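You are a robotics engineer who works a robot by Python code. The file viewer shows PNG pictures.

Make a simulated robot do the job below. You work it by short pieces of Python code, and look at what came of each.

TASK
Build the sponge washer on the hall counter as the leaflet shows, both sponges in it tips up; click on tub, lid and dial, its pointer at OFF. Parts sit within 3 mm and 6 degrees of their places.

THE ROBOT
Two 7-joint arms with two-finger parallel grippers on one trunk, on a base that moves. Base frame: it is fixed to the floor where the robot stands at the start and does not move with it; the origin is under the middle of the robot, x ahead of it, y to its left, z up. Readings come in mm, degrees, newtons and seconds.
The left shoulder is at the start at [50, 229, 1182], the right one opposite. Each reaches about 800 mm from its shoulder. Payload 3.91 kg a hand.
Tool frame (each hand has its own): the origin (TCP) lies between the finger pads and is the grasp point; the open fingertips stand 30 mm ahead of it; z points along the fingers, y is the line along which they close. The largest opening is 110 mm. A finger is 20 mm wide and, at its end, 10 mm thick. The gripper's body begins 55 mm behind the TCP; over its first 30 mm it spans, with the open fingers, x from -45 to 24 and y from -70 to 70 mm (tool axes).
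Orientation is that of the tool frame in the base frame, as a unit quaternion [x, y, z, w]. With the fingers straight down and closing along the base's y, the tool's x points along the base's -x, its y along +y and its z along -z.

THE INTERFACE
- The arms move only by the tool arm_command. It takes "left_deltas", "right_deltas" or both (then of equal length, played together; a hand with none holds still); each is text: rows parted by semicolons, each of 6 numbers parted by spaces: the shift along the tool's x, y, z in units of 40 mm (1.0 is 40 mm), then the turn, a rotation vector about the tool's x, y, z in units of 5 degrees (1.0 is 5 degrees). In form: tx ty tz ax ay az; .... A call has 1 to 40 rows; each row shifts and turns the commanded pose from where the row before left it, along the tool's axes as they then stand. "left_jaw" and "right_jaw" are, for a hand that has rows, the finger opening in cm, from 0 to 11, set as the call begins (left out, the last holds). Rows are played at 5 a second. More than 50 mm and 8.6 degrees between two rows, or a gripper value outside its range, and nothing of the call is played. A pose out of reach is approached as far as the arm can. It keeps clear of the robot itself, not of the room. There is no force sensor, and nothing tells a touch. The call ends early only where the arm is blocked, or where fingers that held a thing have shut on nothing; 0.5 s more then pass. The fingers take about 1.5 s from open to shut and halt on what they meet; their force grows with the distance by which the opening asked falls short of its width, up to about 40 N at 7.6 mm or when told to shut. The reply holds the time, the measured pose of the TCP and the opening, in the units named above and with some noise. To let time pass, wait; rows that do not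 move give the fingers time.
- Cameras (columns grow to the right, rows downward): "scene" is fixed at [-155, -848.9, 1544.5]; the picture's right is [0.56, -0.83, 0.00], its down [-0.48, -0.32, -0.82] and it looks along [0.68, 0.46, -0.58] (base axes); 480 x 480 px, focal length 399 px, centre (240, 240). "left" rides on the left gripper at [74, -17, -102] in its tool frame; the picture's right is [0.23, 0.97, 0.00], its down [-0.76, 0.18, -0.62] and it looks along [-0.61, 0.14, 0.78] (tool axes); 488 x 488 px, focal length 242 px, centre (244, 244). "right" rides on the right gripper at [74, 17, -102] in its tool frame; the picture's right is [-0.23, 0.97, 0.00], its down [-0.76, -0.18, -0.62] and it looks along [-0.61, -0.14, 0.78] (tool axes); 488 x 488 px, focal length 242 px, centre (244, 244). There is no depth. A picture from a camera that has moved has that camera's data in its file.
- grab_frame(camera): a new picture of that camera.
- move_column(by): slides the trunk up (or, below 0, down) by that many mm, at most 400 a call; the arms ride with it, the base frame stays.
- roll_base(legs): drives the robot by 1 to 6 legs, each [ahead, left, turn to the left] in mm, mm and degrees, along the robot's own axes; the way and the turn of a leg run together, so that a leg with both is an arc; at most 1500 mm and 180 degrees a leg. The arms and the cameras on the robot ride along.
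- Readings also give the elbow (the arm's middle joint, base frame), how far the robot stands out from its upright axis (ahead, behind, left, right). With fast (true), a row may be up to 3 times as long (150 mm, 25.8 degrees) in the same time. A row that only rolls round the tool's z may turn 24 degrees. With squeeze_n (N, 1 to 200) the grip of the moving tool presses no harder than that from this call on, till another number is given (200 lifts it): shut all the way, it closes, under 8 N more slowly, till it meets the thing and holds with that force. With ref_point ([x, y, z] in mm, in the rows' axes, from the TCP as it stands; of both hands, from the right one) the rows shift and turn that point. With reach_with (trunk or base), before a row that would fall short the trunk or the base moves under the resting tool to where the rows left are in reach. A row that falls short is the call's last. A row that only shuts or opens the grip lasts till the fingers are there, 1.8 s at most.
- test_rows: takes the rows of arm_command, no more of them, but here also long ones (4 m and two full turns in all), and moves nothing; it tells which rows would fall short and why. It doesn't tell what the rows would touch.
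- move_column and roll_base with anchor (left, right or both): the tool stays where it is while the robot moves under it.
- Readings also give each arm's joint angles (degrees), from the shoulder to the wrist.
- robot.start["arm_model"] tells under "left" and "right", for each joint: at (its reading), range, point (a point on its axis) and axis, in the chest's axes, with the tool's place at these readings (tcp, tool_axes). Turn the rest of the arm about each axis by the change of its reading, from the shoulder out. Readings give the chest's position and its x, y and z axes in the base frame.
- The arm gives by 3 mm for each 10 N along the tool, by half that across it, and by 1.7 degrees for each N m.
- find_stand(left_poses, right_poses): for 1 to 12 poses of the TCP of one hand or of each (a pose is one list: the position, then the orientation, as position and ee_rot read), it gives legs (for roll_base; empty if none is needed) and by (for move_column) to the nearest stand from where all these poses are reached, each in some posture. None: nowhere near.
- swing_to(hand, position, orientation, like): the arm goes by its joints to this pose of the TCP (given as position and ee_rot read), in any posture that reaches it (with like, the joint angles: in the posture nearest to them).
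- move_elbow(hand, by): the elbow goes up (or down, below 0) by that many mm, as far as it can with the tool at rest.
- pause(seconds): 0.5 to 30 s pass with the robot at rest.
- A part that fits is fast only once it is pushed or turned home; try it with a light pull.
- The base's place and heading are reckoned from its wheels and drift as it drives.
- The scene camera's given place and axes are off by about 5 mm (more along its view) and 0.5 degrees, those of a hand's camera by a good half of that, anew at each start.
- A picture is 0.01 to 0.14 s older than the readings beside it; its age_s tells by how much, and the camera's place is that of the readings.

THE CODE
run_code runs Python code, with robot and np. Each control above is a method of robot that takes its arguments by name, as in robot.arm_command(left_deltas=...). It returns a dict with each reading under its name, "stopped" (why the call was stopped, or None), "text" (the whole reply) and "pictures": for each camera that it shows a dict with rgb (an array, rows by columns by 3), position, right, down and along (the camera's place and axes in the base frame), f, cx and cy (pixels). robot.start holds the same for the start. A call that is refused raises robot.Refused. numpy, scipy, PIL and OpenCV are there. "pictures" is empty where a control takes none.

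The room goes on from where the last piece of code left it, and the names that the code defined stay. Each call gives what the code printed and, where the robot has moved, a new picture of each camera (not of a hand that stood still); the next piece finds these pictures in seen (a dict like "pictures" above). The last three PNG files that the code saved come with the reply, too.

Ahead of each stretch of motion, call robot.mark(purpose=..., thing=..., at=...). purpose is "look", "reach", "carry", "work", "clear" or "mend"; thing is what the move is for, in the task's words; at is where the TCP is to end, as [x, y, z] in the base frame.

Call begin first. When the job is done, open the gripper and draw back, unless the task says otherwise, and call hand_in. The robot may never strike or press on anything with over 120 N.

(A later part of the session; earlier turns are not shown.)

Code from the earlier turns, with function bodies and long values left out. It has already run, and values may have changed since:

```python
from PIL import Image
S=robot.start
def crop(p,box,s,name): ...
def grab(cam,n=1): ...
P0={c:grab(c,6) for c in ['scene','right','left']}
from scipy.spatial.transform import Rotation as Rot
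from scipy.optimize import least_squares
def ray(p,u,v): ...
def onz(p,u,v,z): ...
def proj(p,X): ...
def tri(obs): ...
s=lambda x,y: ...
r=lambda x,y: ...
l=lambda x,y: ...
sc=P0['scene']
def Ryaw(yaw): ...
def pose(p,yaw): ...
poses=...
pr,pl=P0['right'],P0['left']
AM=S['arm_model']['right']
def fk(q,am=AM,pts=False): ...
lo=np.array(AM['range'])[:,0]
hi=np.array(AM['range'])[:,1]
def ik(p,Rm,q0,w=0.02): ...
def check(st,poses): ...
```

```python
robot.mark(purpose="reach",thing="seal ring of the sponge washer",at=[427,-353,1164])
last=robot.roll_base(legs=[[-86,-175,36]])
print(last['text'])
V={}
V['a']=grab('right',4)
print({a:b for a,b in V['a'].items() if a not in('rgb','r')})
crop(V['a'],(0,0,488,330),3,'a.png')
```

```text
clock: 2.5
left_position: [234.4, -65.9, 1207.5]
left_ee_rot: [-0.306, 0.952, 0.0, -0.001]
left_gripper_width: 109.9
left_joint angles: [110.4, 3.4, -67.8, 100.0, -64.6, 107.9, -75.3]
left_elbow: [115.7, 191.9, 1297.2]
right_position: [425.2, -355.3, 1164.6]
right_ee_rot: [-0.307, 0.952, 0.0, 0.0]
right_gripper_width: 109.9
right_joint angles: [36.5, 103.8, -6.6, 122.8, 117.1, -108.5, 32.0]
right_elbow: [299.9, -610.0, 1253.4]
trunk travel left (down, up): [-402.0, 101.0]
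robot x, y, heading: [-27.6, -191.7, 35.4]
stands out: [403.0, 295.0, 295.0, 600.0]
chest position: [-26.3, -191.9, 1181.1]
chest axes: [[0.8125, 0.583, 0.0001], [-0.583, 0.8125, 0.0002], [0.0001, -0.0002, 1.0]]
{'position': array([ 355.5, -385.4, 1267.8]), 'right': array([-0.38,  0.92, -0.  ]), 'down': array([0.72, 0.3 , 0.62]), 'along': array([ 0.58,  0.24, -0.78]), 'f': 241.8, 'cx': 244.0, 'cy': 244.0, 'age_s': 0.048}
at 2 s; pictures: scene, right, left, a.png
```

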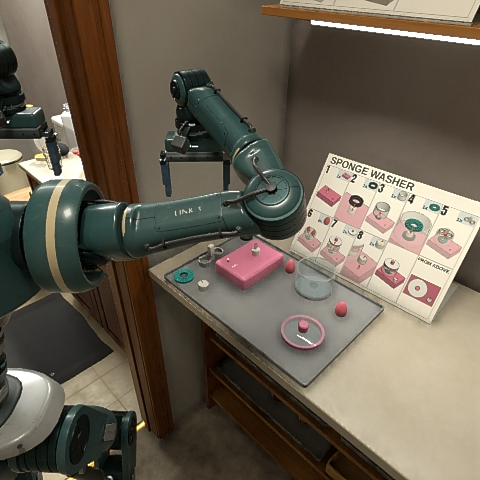

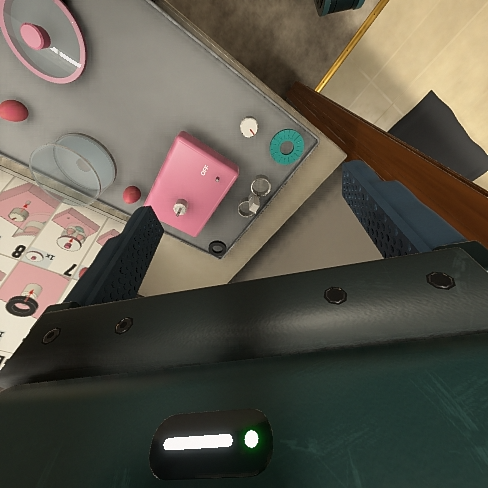

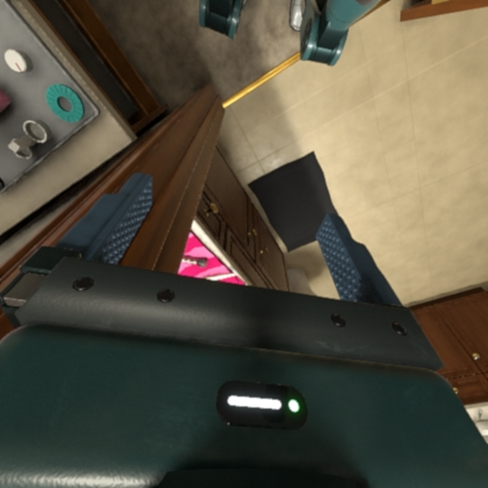

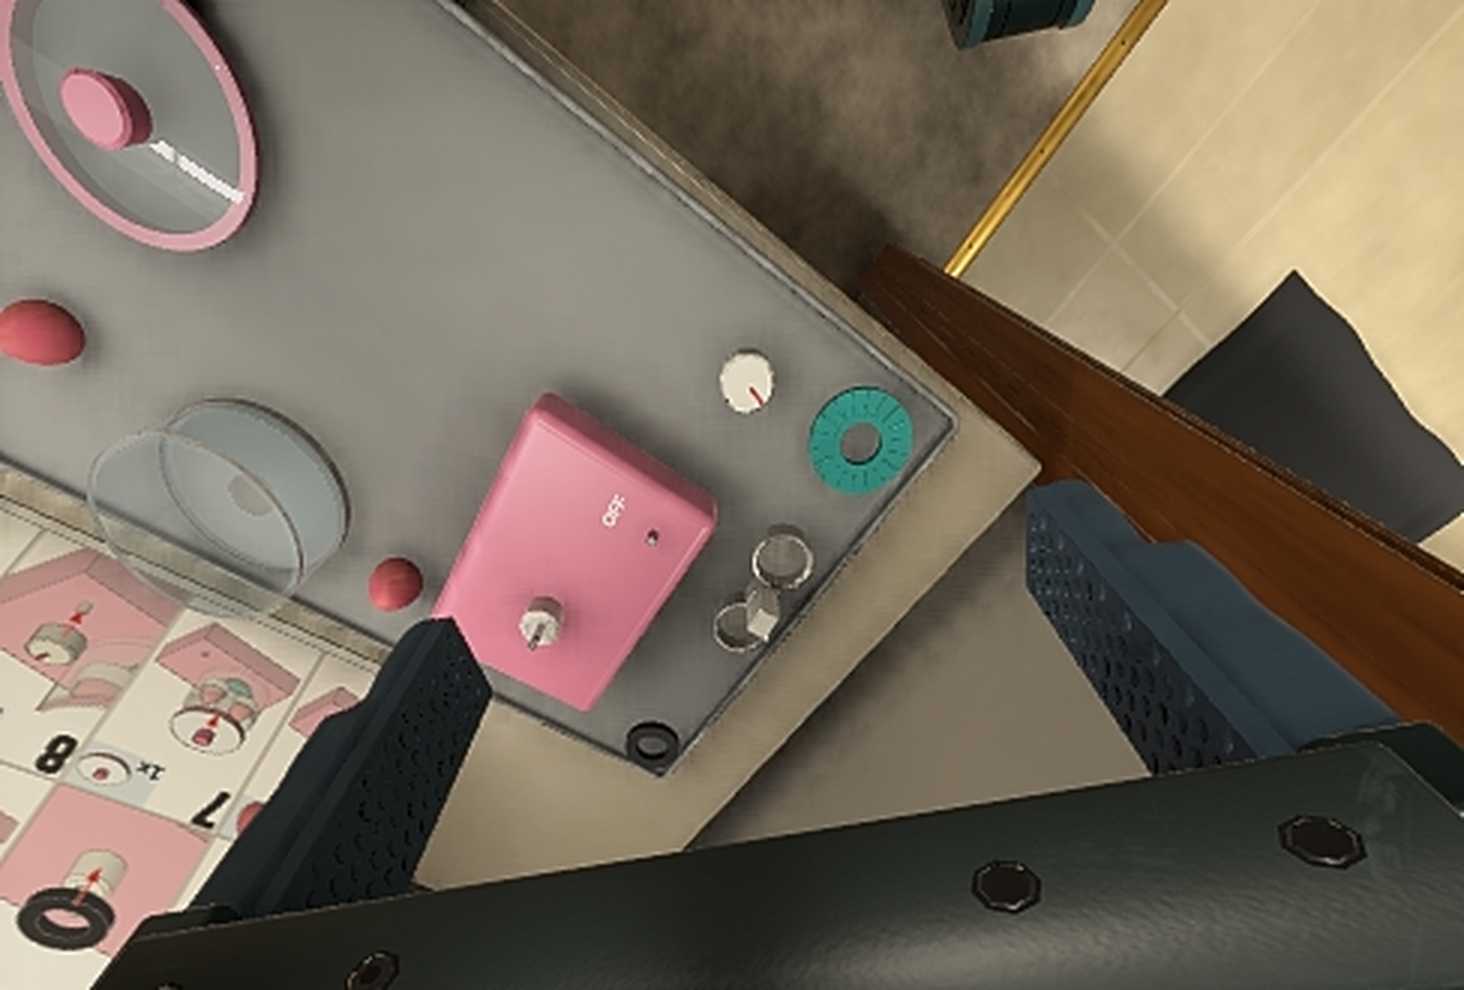

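```python
from scipy.interpolate import PchipInterpolator
CAM_T=np.array([74.,17,-102])
print(np.array([V['a'][k] for k in('right','down','along')])@Rot.from_quat(last['right_ee_rot']).as_matrix()*100)
cmd=dict(p=np.array([425.5,-355.7,1165.2]),R=Ryaw(35.75))
LOG=[]
def yaw_of(R):
    M=R.as_matrix(); return np.degrees(np.arctan2(-M[0,1],M[1,1]))
def plan(wps,step=35.,astep=7.5,ease=True):
    # wps: list of (pos, yaw or Rotation)
    ps=[cmd['p']]+[np.array(w[0],float) for w in wps]
    Rs=[cmd['R']]+[w[1] if isinstance(w[1],Rot) else Ryaw(w[1]) for w in wps]
    c=[0.]
    for i in range(1,len(ps)):
        c.append(c[-1]+max(np.linalg.norm(ps[i]-ps[i-1])/step,np.degrees((Rs[i]*Rs[i-1].inv()).magnitude())/astep,1e-3))
    from scipy.spatial.transform import Slerp
    sp=PchipInterpolator(c,np.array(ps)); sl=Slerp(c,Rot.concatenate(Rs))
    n=max(1,int(np.ceil(c[-1])))
    while True:
        w=np.ones(n)
        if ease and n>=3: w=np.r_[0.5,np.ones(n-1),0.5]
        ts=np.minimum(np.cumsum(w)/w.sum()*c[-1],c[-1])
        rows=[];p,R=cmd['p'],cmd['R'];path=[]
        for t in ts:
            p2,R2=sp(t),sl(t)
            rows.append(np.r_[R.inv().apply(p2-p)/40,np.degrees((R.inv()*R2).as_rotvec())/5]);p,R=p2,R2;path.append(p2)
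        rows=np.array(rows)
        if np.linalg.norm(rows[:,:3],axis=1).max()<1.2 and np.linalg.norm(rows[:,3:],axis=1).max()<1.68: break
        n+=1
    return rows,p,R,np.array(path)
def txt(rows): return '; '.join(' '.join('%.5f'%x for x in r) for r in rows)
def go(wps,jaw=None,step=35.,astep=7.5,squeeze=None,hold=0,ease=True):
    global last
    rows,p,R,path=plan(wps,step,astep,ease)
    if hold: rows=np.vstack([rows,np.zeros((hold,6))])
    kw=dict(right_deltas=txt(rows))
    if jaw is not None: kw['right_jaw']=jaw/10
    if squeeze is not None: kw['squeeze_n']=squeeze
    last=robot.arm_command(**kw)
    cmd['p'],cmd['R']=p,R
    return report()
def report():
    m=np.array(last['right_position']);Rm=Rot.from_quat(last['right_ee_rot'])
    pc=last['pictures'].get('right')
    mc=pc['position']-Rm.apply(CAM_T) if pc else m*np.nan
    ca=np.array(last['chest axes']).T; T,Rt=fk(last['right_joint angles']); mk=ca@T+last['chest position']
    LOG.append(dict(cp=cmd['p'].copy(),cR=cmd['R'],m=m,Rm=Rm,mc=mc,mk=mk,w=last['right_gripper_width']))
    print('stopped',last['stopped'],'t',last['clock'],'cmd',cmd['p'],round(yaw_of(cmd['R']),2),'| meas-cmd',m-cmd['p'],'cam',mc-cmd['p'],'fk',mk-cmd['p'],'rot',np.degrees((Rm*cmd['R'].inv()).as_rotvec()),'w',last['right_gripper_width'])
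    print('  q',last['right_joint angles'],'elbow',last['right_elbow'],'chest',last['chest position'])
    return last
wp=[((585,-335,1020),66)]
print(robot.test_rows(right_deltas=txt(plan(wp+[((686,-301,940),79),((686,-301,877),79)])[0]))['text'])
robot.mark(purpose="reach",thing="seal ring",at=[585,-335,1020])
go(wp,jaw=50)
V['b']=grab('right',4)
crop(V['b'],(0,0,488,330),3,'a.png')
```

```text
[[-22.86  97.35   0.  ]
 [-76.15 -17.88 -62.3 ]
 [-60.64 -14.24  78.23]]
every row is in reach
stopped None t 4.5 cmd [ 585. -335. 1020.] 66.0 | meas-cmd [ 1.   0.8 -1.6] cam [nan nan nan] fk [ 0.22  0.61 -1.71] rot [-0.12  0.19 -0.24] w 49.5
  q [-28.8, 111.9, 17.1, 95.7, 108.3, -75.6, -18.2] elbow [375.8, -539.1, 1278.9] chest [-26.4, -192.0, 1181.1]
at 4 s; pictures: scene, right, a.png
```

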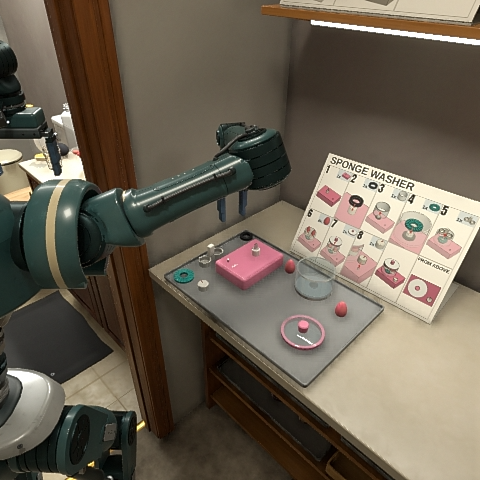

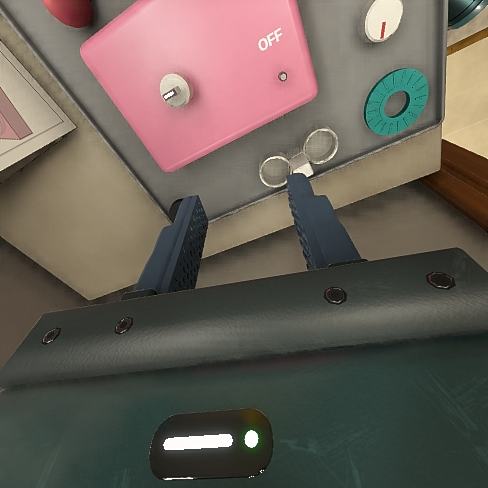

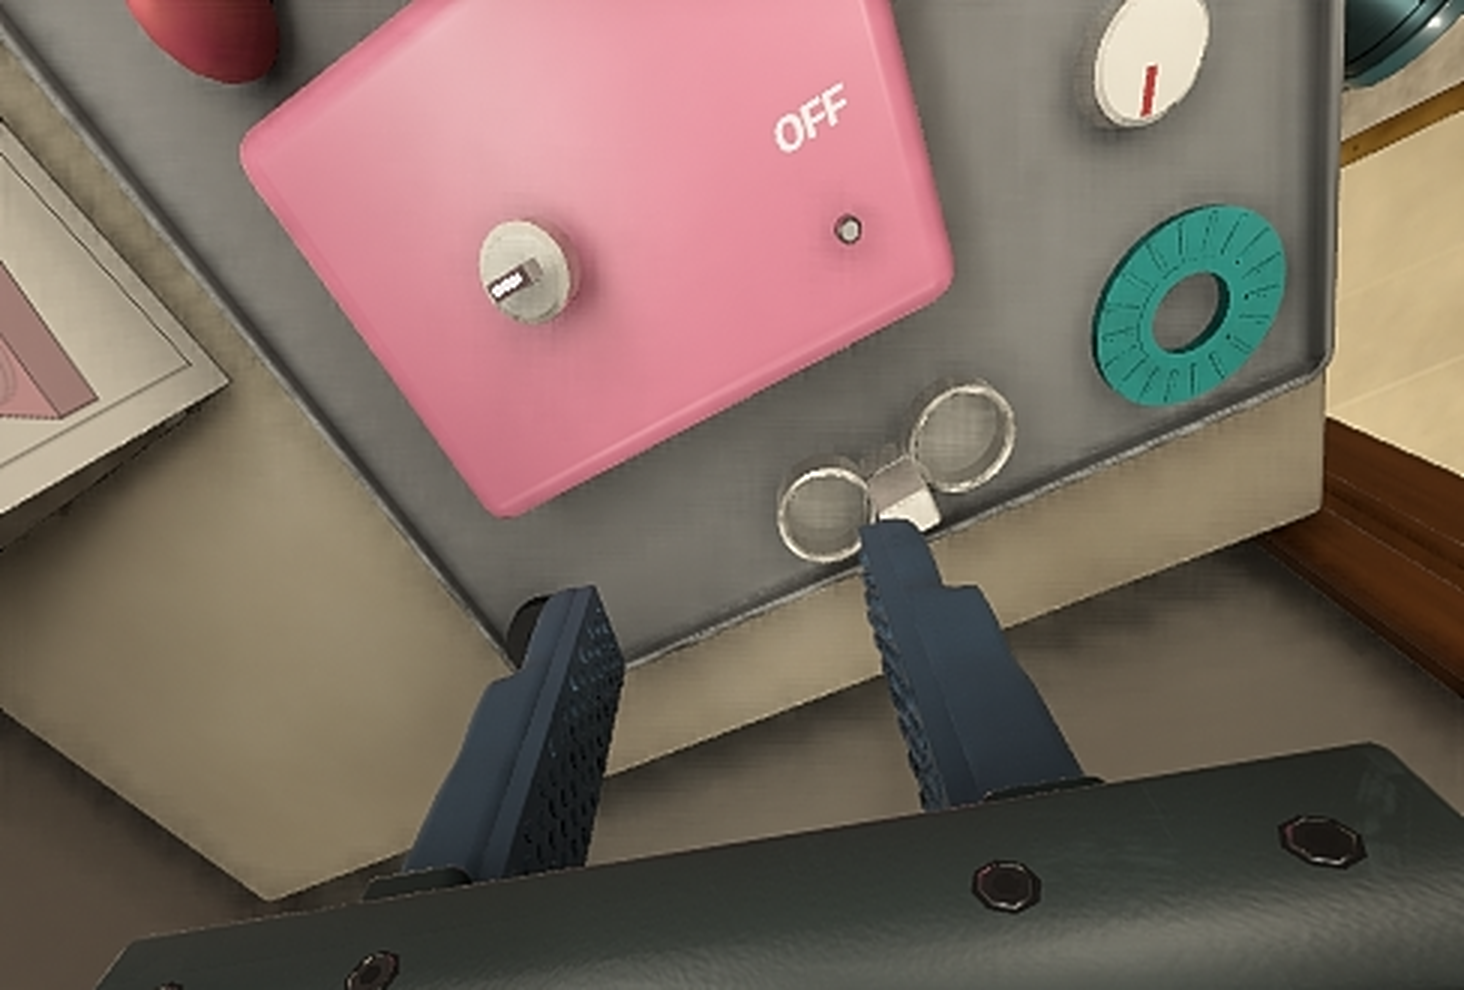

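```python
RC=np.array([[-.2286,.9735,0],[-.7615,-.1788,-.6230],[-.6064,-.1424,.7823]]).T  # cam axes in tool
RC=Rot.from_matrix(RC).as_matrix()
def toolpose(p):
    Rw=Rot.from_matrix(np.array([p['right'],p['down'],p['along']]).T).as_matrix()
    Rt=Rw@RC.T; return p['position']-Rt@CAM_T,Rt
for k in 'ab':
    T,Rt=toolpose(V[k]);print(T,yaw_of(Rot.from_matrix(Rt)),Rt[:,2]*57.3)
a=lambda x,y:(V['a'],x/3,y/3)
b=lambda x,y:(V['b'],x/3,y/3)
for n,o in dict(dial=[a(747,386),b(1153,52)],disc=[a(861,442),b(1191,309)],pin=[a(653,540),b(849,229)],off=[a(614,511),b(811,120)],shaft=[a(534,641),b(506,287)],boss=[a(539,626),b(522,272)],cup1=[a(783,561),b(963,438)],cup2=[a(741,626),b(826,514)],cFL=[a(1041,467),b(1320,511)],matFL=[a(957,420),b(1330,365)]).items():
    print(n,*tri(o))
r0=lambda x,y:(P0['right'],130+x/5,160+y/5)
for n,o in dict(dial=[a(747,386),b(1153,52),r0(833,215)],disc=[a(861,442),b(1191,309),r0(1020,177)],pin=[a(653,540),b(849,229),r0(818,444)]).items():
    print(n,*tri(o))
print('ring',onz(*a(652,745),850))
crop(V['b'],(140,10,320,130),8,'a.png')
crop(V['b'],(245,55,445,215),7,'b.png')
crop(V['a'],(0,125,160,330),6,'c.png')
```

```text
[ 425.49 -355.97 1165.8 ] 35.747194888868734 [  0.   -0.  -57.3]
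[ 587.25 -333.25 1018.78] 65.98185737632818 [ -0.11  -0.12 -57.3 ]
dial [ 439.81 -342.79  858.72] [array([-0.5 , -0.34]), array([0.29, 1.31])]
disc [ 444.66 -270.07  846.03] [array([-0.2, -0.2]), array([0.09, 0.49])]
pin [ 526.14 -362.51  888.02] [array([-0.36, -0.23]), array([0.37, 0.88])]
off [ 521.39 -387.05  881.58] [array([-0.29, -0.15]), array([0.35, 0.69])]
shaft [ 602.97 -407.36  906.55] [array([-0.31, -0.11]), array([0.55, 0.62])]
boss [ 600.76 -407.87  893.25] [array([-0.38, -0.13]), array([0.63, 0.73])]
cup1 [ 523.69 -281.85  854.41] [array([-0.05, -0.06]), array([0.04, 0.1 ])]
cup2 [ 577.84 -286.59  850.51] [array([0.07, 0.07]), array([-0.03, -0.2 ])]
cFL [ 419.47 -160.3   834.24] [array([0.2 , 0.32]), array([ 0.03, -0.58])]
matFL [ 413.56 -227.63  850.94] [array([0.18, 0.23]), array([ 0.02, -0.51])]
dial [ 439.71 -339.41  858.08] [array([1.5 , 0.38]), array([1.39, 5.85]), array([-3.48,  0.44])]
disc [ 444.9  -266.93  846.74] [array([1.43, 0.79]), array([1.12, 3.63]), array([-3.56, -0.15])]
pin [ 526.31 -358.99  887.51] [array([1.64, 0.5 ]), array([2.4, 5.2]), array([-3.43,  0.34])]
ring [ 697.16 -308.35  850.  ]
at 4 s; pictures: a.png, b.png, c.png
```

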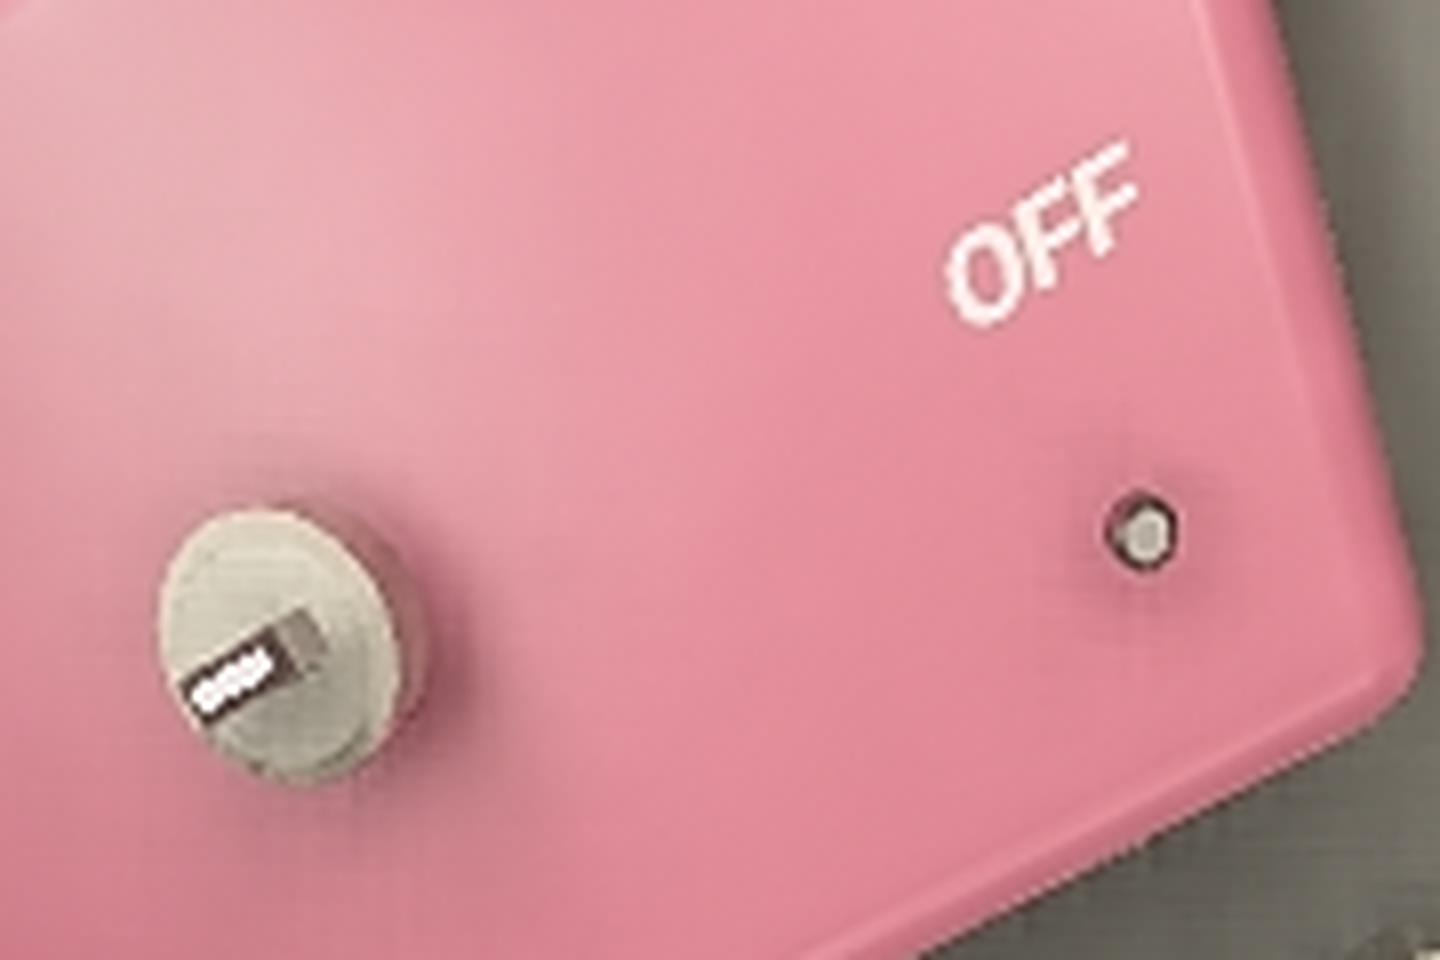

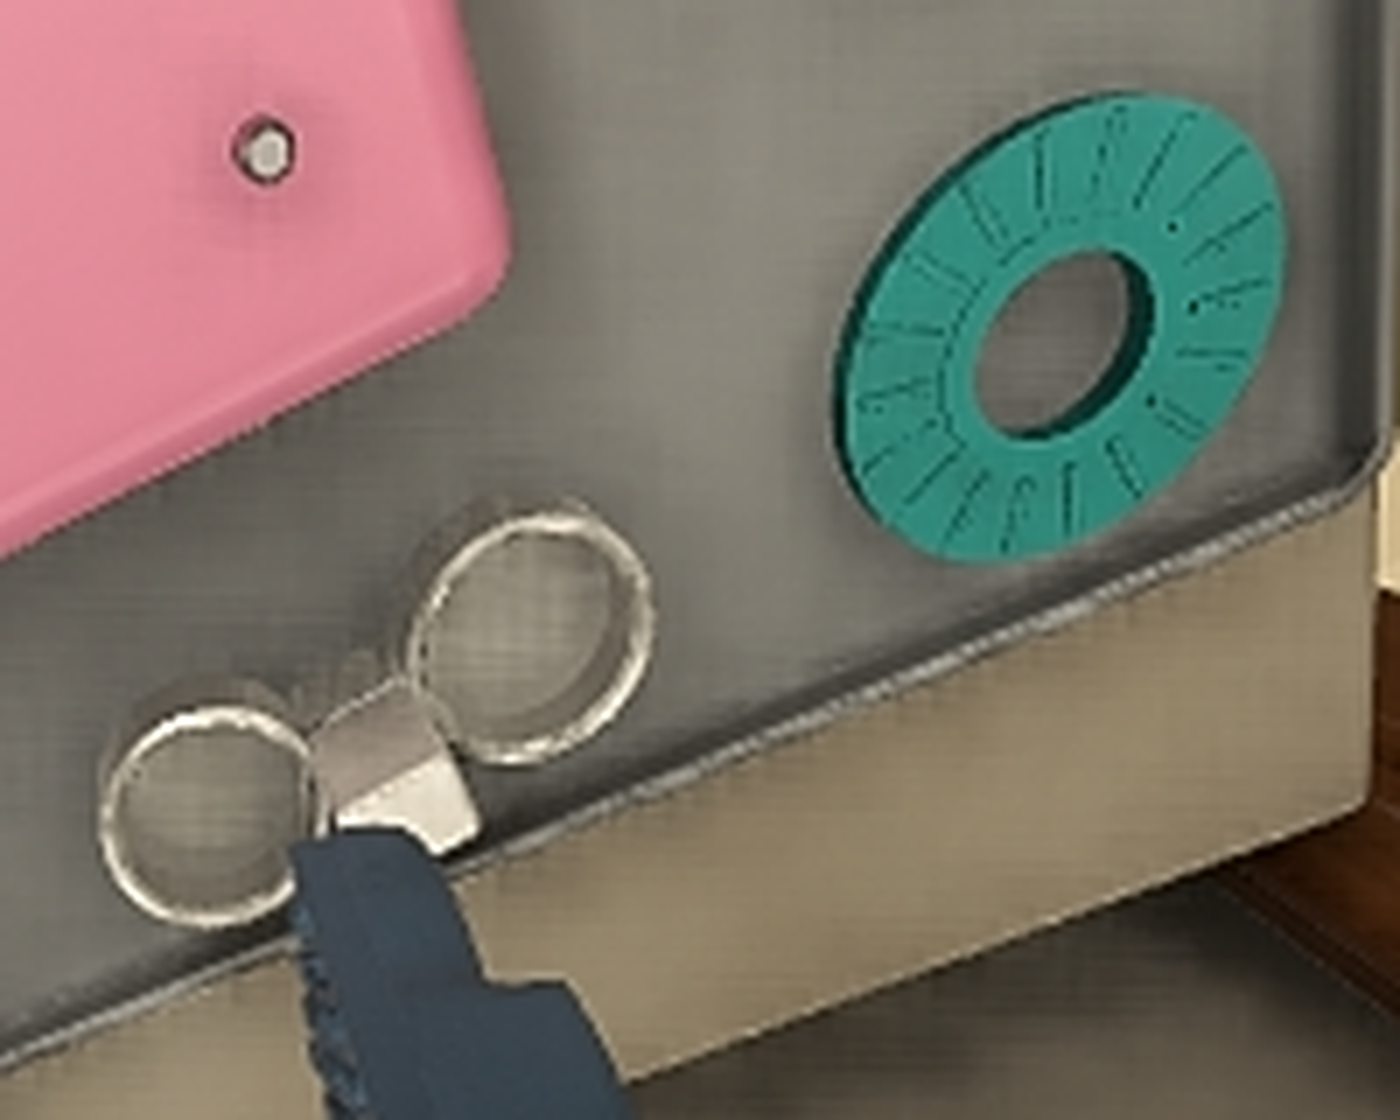

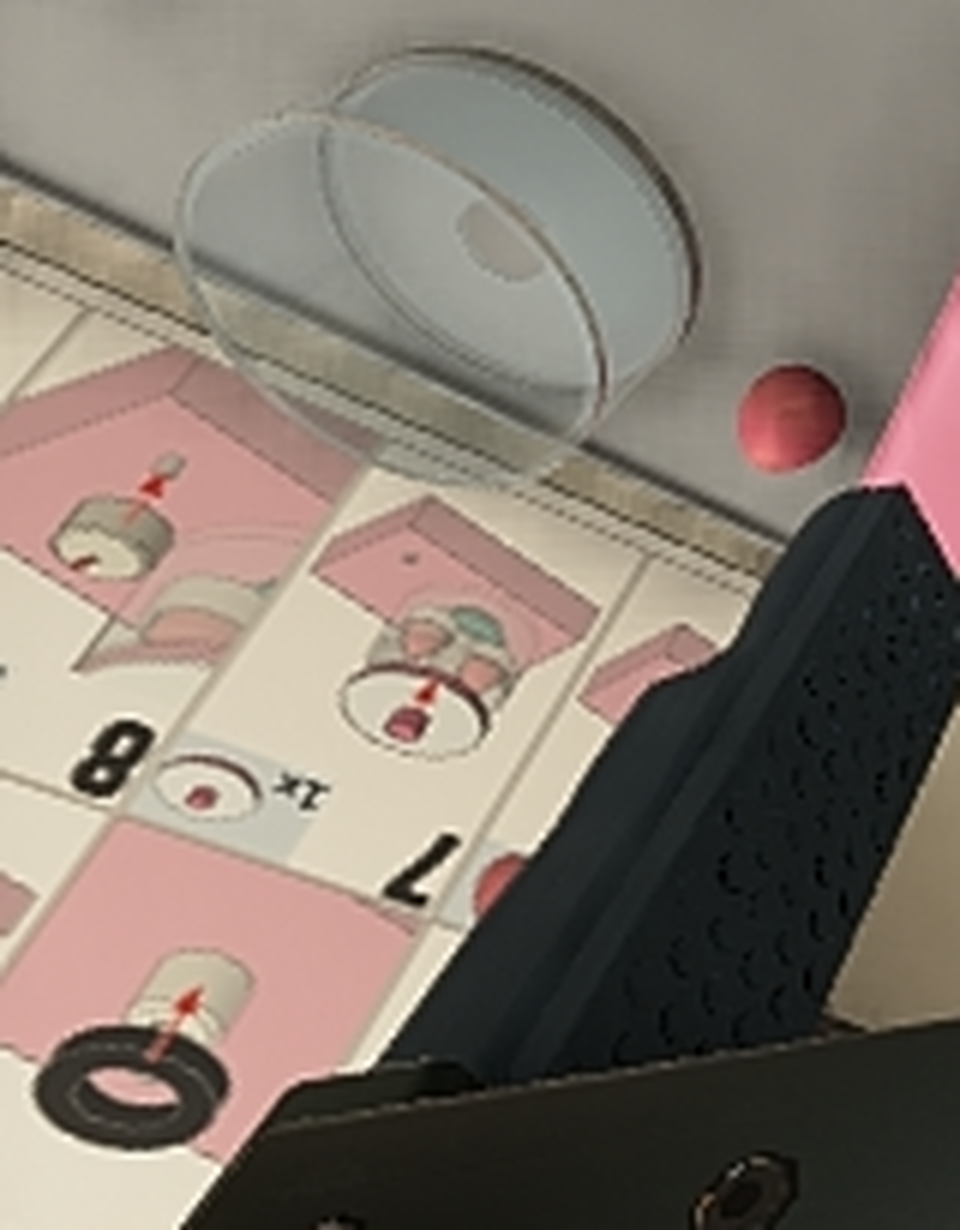

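```python
def camtool(dt=np.zeros(3),dr=np.zeros(3)):
    R=Rot.from_rotvec(np.radians(dr)).as_matrix()@RC
    return dict(position=CAM_T+dt,right=R[:,0],down=R[:,1],along=R[:,2],f=241.8,cx=244.,cy=244.)
from PIL import ImageDraw
def show(p,box,s,name,curves=(),pts=(),gain=1.0,gamma=1.0):
    rgb=np.asarray(p['rgb'] if isinstance(p,dict) else p).astype(np.float32)
    rgb=np.clip(255*(np.clip(rgb*gain,0,255)/255)**gamma,0,255)
    im=Image.fromarray(rgb.astype(np.uint8)).crop(box)
    im=im.resize((im.width*s,im.height*s),Image.BICUBIC); d=ImageDraw.Draw(im)
    cols=['red','lime','yellow','cyan','blue','magenta','orange','white']
    for i,c in enumerate(curves):
        d.line([tuple((np.array(q)-box[:2])*s) for q in c],fill=cols[i%8],width=1)
    for i,c in enumerate(pts):
        for q in np.atleast_2d(c):
            x,y=(np.array(q)-box[:2])*s; d.ellipse([x-1.5,y-1.5,x+1.5,y+1.5],fill=cols[i%8])
    im.save(name); return im
def fingers(w,ct):
    cs=[]
    for sg in(-1,1):
        y=sg*w/2
        cs.append(proj(ct,[[10,y,-30],[10,y,30],[-10,y,30],[-10,y,-30]]))
        cs.append(proj(ct,[[10,y,30],[10,y+sg*10,30],[10,y+sg*10,0]]))
    return cs
ct=camtool()
show(V['b'],(120,160,380,305),6,'a.png',fingers(49.5,ct),gamma=0.6)
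show(V['a'],(55,190,185,310),8,'b.png',fingers(109.9,ct),gamma=0.55)
show(V['a'],(330,145,480,265),8,'c.png',fingers(109.9,ct),gamma=0.55)
```

```text
at 4 s; pictures: a.png, b.png, c.png
```

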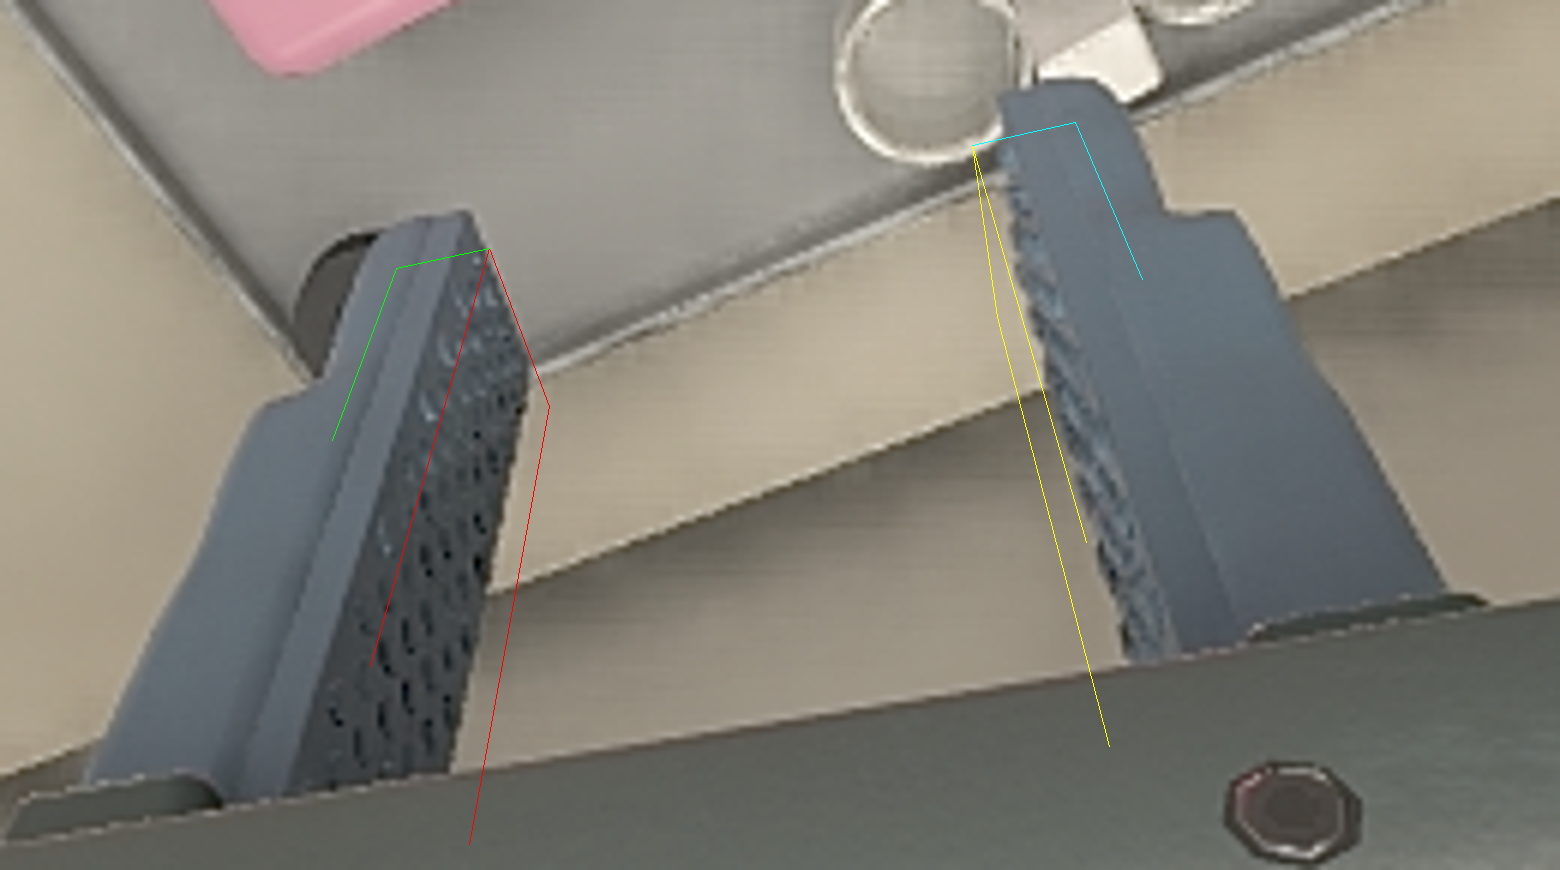

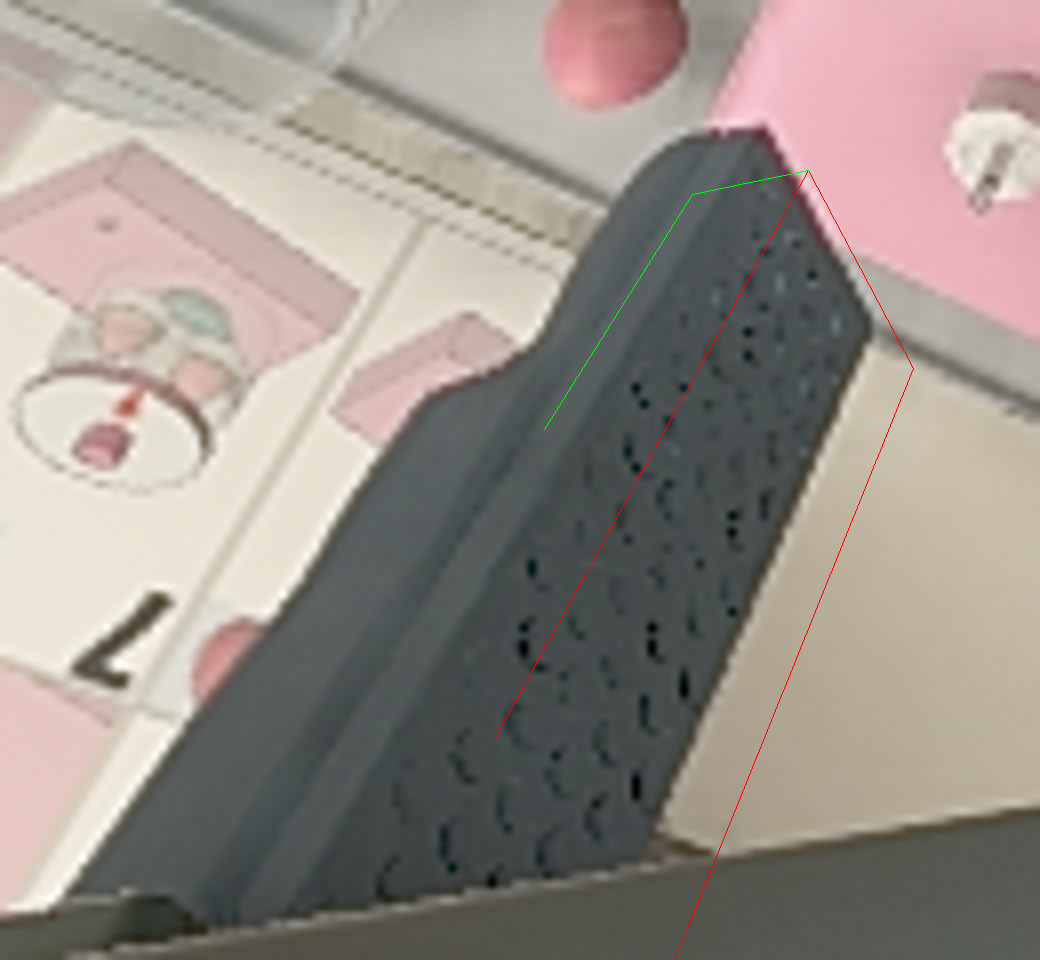

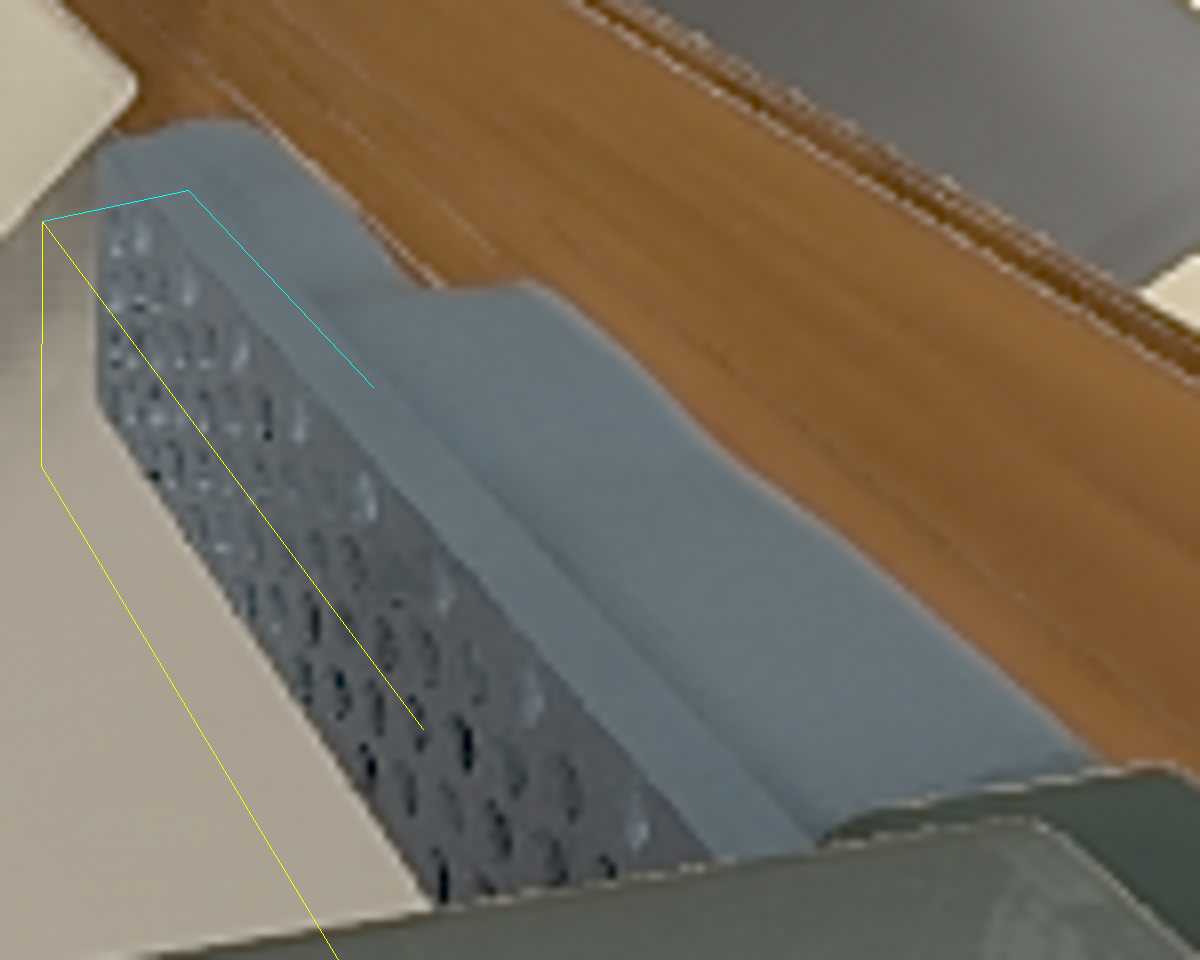

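```python
fb=lambda x,y:(120+x/6,160+y/6); fl=lambda x,y:(55+x/8,190+y/8); fr=lambda x,y:(330+x/8,145+y/8)
FT=[(49.5,-1,1,fb(468,209)),(49.5,-1,-1,fb(533,365)),(49.5,1,1,fb(998,94)),(109.9,-1,1,fl(767,125)),(109.9,-1,-1,fl(875,322)),(109.9,1,1,fr(97,146)),(109.9,1,-1,fr(97,405))]
FE=[(109.9,-1,-1,fl(650,850)),(109.9,1,-1,fr(435,908)),(109.9,1,1,fr(715,858)),(109.9,-1,1,fl(288,915)),(49.5,-1,1,fb(290,790)),(49.5,-1,-1,fb(452,770)),(49.5,1,-1,fb(1125,660)),(49.5,1,1,fb(1178,650))]
def fres(x):
    ct=camtool(x[:3],x[3:6]);off,hw,hw2=x[6:9];o=[]
    for w,sy,sx,uv in FT: o+=list((proj(ct,[sx*hw,sy*(w/2+off),30])-uv)/0.4)
    for w,sy,sx,uv in FE:
        A,B=proj(ct,[[sx*hw,sy*(w/2+off),30],[sx*hw2,sy*(w/2+off),-30]]);d=(B-A)/np.linalg.norm(B-A);e=np.array(uv)-A
        o.append((d[0]*e[1]-d[1]*e[0])/0.5)
    return np.r_[o,x[:3]/3,x[3:6]/0.3]
s_=least_squares(fres,np.r_[np.zeros(7),10,10]);print(s_.x,s_.fun,np.sqrt(np.diag(np.linalg.inv(s_.jac.T@s_.jac))))
xf=s_.x
ct=camtool(xf[:3],xf[3:6])
def onx(p,u,v,x):
    o,d=ray(p,u,v); return o+d*(x-o[0])/d[0]
for uv in [(200,120),(255,125),(350,205),(425,285),(530,280),(620,345),(720,445),(850,540),(1100,762)]:
    print(onx(ct,*fr(*uv),xf[7])-[0,55,0],onx(ct,*fr(*uv),7)-[0,55,0])
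```

```text
[-6.24 -1.56  4.65  0.11 -0.34 -0.03  0.68  9.53  9.7 ] [ 1.31  0.02  0.19  1.79 -1.15  0.32 -0.13 -0.95  0.24  0.47  0.75  0.54 -0.95 -1.6  -0.8  -0.7  -0.32  0.14 -0.88  0.18  2.01  0.15 -2.08 -0.52
  1.55  0.37 -1.15 -0.1 ] [0.38 0.27 0.56 0.09 0.16 0.11 0.16 0.1  0.14]
[ 9.53  7.38 30.88] [ 7.    9.42 36.45]
[ 9.53  9.96 28.33] [ 7.   12.11 33.79]
[ 9.53 10.46 14.71] [ 7.   12.63 19.58]
[ 9.53 10.02  3.65] [ 7.   12.17  8.04]
[ 9.53 14.69  1.93] [ 7.   17.05  6.24]
[ 9.53 15.25 -6.22] [ 7.   17.64 -2.26]
[  9.53  14.64 -16.41] [  7.    16.99 -12.89]
[  9.53  15.29 -25.12] [  7.    17.68 -21.98]
[  9.53  14.99 -40.68] [  7.    17.36 -38.21]
at 4 s; pictures: none, as the robot has not moved
```

```python
CAL=dict(dt=xf[:3].copy(),dr=xf[3:6].copy(),f=241.8)
def mkcam(T,Rt,cal=None):
    cal=cal or CAL
    ct=camtool(cal['dt'],cal['dr'])
    return dict(position=T+Rt@ct['position'],right=Rt@ct['right'],down=Rt@ct['down'],along=Rt@ct['along'],f=cal['f'],cx=244.,cy=244.)
def setview(k,T,Rt):
    V[k]['T0']=np.array(T,float);V[k]['R0']=Rt;V[k]['T']=np.array(T,float);V[k]['R']=Rt
def C(k):
    c=mkcam(V[k]['T'],V[k]['R']);c['rgb']=V[k]['rgb'];return c
setview('a',[425.5,-355.7,1165.0],Ryaw(35.75).as_matrix())
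setview('b',[586.0,-334.1,1018.6],Ryaw(65.92).as_matrix())
a=lambda x,y:(C('a'),x/3,y/3)
b=lambda x,y:(C('b'),x/3,y/3)
for n,o in dict(dial=[a(747,386),b(1153,52)],disc=[a(861,442),b(1191,311)],pin=[a(653,540),b(849,230)],off=[a(614,511),b(811,120)],shaft=[a(534,641),b(506,285)],boss=[a(539,626),b(524,272)],cup1=[a(783,561),b(963,438)],cup2=[a(741,626),b(826,514)],cFL=[a(1041,467),b(1320,511)],matFL=[a(957,420),b(1330,365)]).items():
    print(n,*tri(o))
print('ring',onz(*a(652,745),850))
print('cBL',onz(*b(268,902),838))
```

```text
dial [ 446.81 -339.27  861.15] [array([-0.04, -0.03]), array([0.02, 0.11])]
disc [ 451.68 -267.96  849.18] [array([0.14, 0.14]), array([-0.04, -0.36])]
pin [ 530.62 -358.78  892.25] [array([0.08, 0.05]), array([-0.08, -0.21])]
off [ 526.01 -382.61  885.74] [array([0.26, 0.12]), array([-0.31, -0.67])]
shaft [ 602.7  -402.3   914.65] [array([0.21, 0.06]), array([-0.39, -0.45])]
boss [ 600.76 -402.46  901.59] [array([0.33, 0.1 ]), array([-0.57, -0.69])]
cup1 [ 528.36 -280.4   859.57] [array([0.08, 0.08]), array([-0.04, -0.21])]
cup2 [ 580.35 -285.52  857.76] [array([0.14, 0.16]), array([-0.07, -0.38])]
cFL [ 426.86 -160.59  837.37] [array([0.28, 0.45]), array([ 0.01, -0.81])]
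matFL [ 421.06 -226.53  853.37] [array([0.33, 0.42]), array([-0.02, -0.92])]
ring [ 702.95 -305.32  850.  ]
cBL [ 984.84 -276.3   838.  ]
at 4 s; pictures: none, as the robot has not moved
```

```python
def snap(k,n=4):
    V[k]=grab('right',n); L=LOG[-1]
    Tc,Rc=toolpose(V[k])
    V[k]['log']=L; V[k]['Tc']=Tc; V[k]['Rc']=Rc
    T=(Tc+L['m']+L['mk'])/3
    Rm=Rot.concatenate([Rot.from_matrix(Rc),L['Rm'],L['cR']]).mean()
    setview(k,T,Rm.as_matrix())
    print(' snap',k,'cam-cmd',Tc-L['cp'],np.degrees((Rot.from_matrix(Rc)*L['cR'].inv()).as_rotvec()),'mean-cmd',T-L['cp'])
robot.mark(purpose="reach",thing="seal ring",at=[698,-307,925])
go([((675,-312,975),76),((698,-307,925),78)],jaw=46)
snap('c')
crop(V['c'],(0,0,488,330),3,'a.png')
```

```text
stopped None t 6.3 cmd [ 698. -307.  925.] 78.0 | meas-cmd [ 1.   0.3 -1.4] cam [nan nan nan] fk [ 0.14 -0.32 -2.26] rot [ 0.16 -0.02 -0.02] w 45.6
  q [-66.6, 136.5, 15.8, 56.6, 143.3, -58.9, -56.8] elbow [447.4, -388.2, 1255.7] chest [-26.3, -192.2, 1180.9]
 snap c cam-cmd [ 1.59  0.61 -0.16] [ 0.15 -0.1  -0.  ] mean-cmd [ 0.91  0.2  -1.27]
at 6 s; pictures: scene, right, a.png
```

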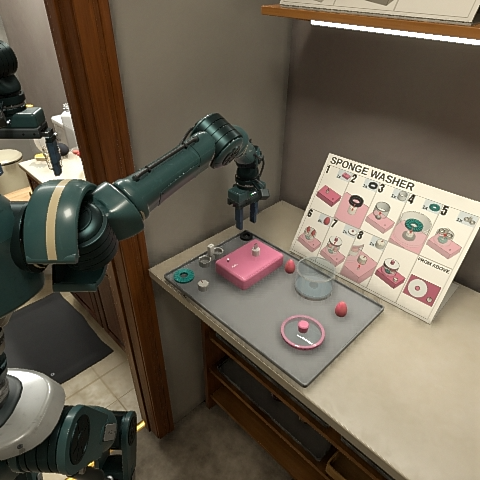

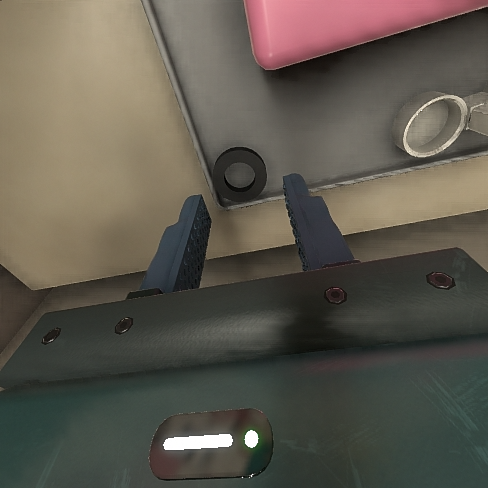

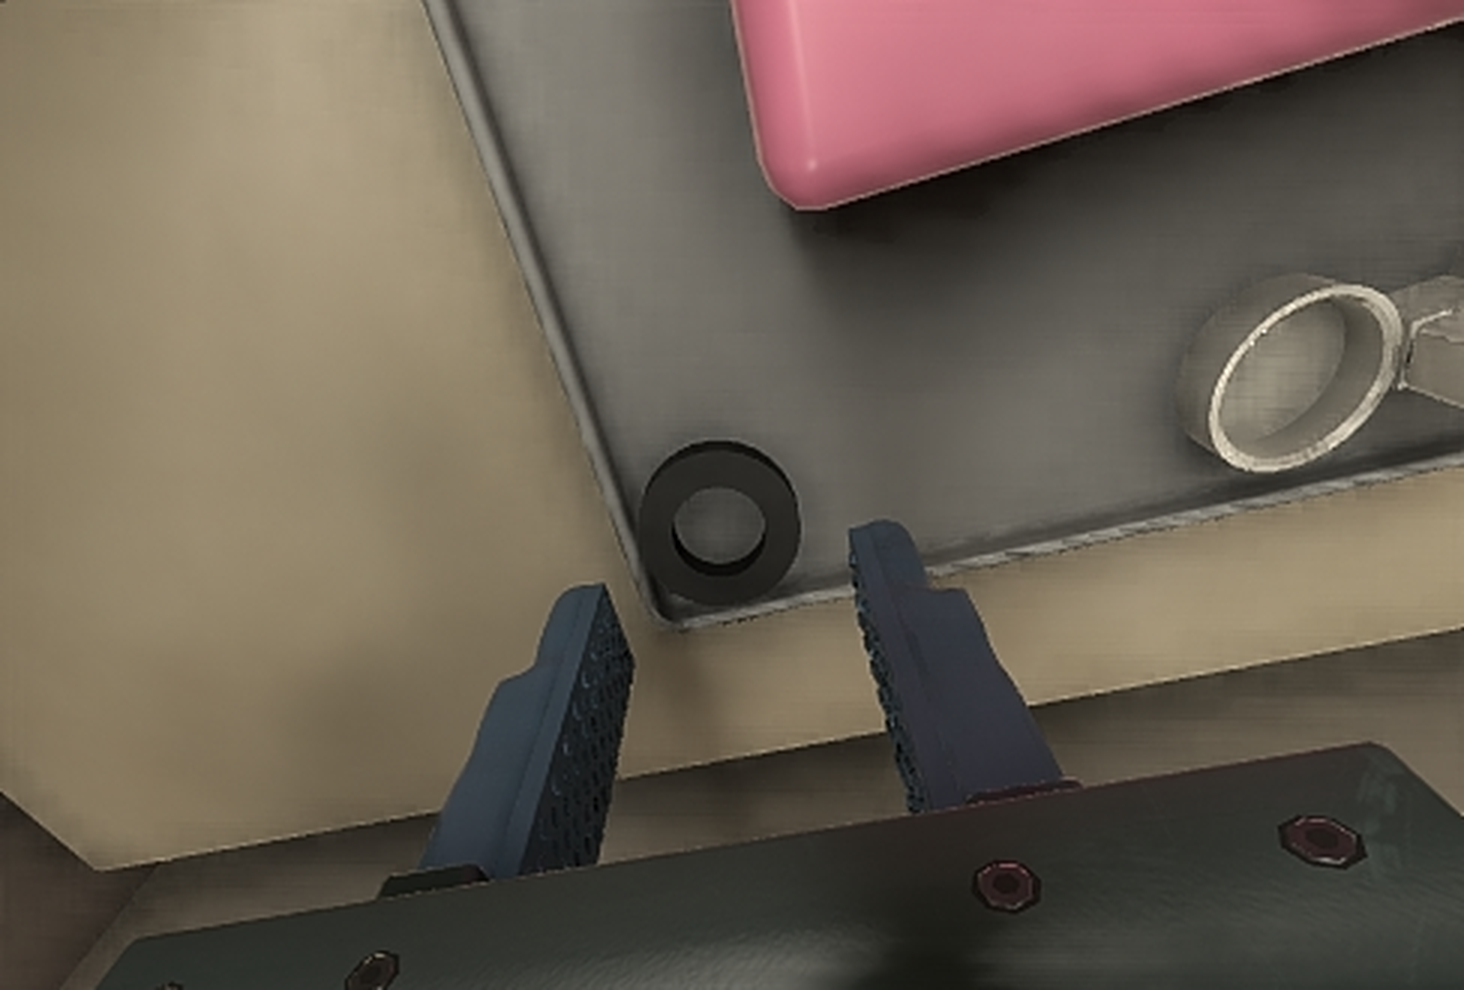

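```python
from scipy.ndimage import map_coordinates, gaussian_filter1d
def circ(c,r,ang=None):
    t=np.radians(np.arange(0,361,5) if ang is None else ang)
    return np.c_[c[0]+r*np.cos(t),c[1]+r*np.sin(t),np.full(len(t),c[2])]
c_=lambda x,y:(C('c'),x/3,y/3)
print('ring',*tri([a(652,745),c_(720,531)]))
print('cup2',*tri([b(826,514),c_(1310,380),a(741,626)]))
print('cBL',*tri([b(268,902),c_(100,872)]))
print('rimcorner',*tri([a(664,774),c_(664,626)]))
show(C('c'),(185,125,300,220),12,'a.png',gamma=0.55)
show(C('a'),(195,230,245,270),24,'b.png',gamma=0.6)
show(grab('scene',4),(225,205,270,250),20,'c.png',gamma=0.7)
```

```text
ring [ 703.93 -304.51  849.33] [array([0.23, 0.23]), array([-0.12, -0.99])]
cup2 [ 579.28 -286.36  860.71] [array([ 0.61, -0.49]), array([-0.68, -0.13]), array([-0.03,  0.36])]
cBL [ 996.88 -272.81  829.96] [array([ 0.31, -0.09]), array([-0.54,  0.09])]
rimcorner [ 729.76 -286.12  847.8 ] [array([0.26, 0.38]), array([-0. , -1.3])]
at 6 s; pictures: a.png, b.png, c.png
```

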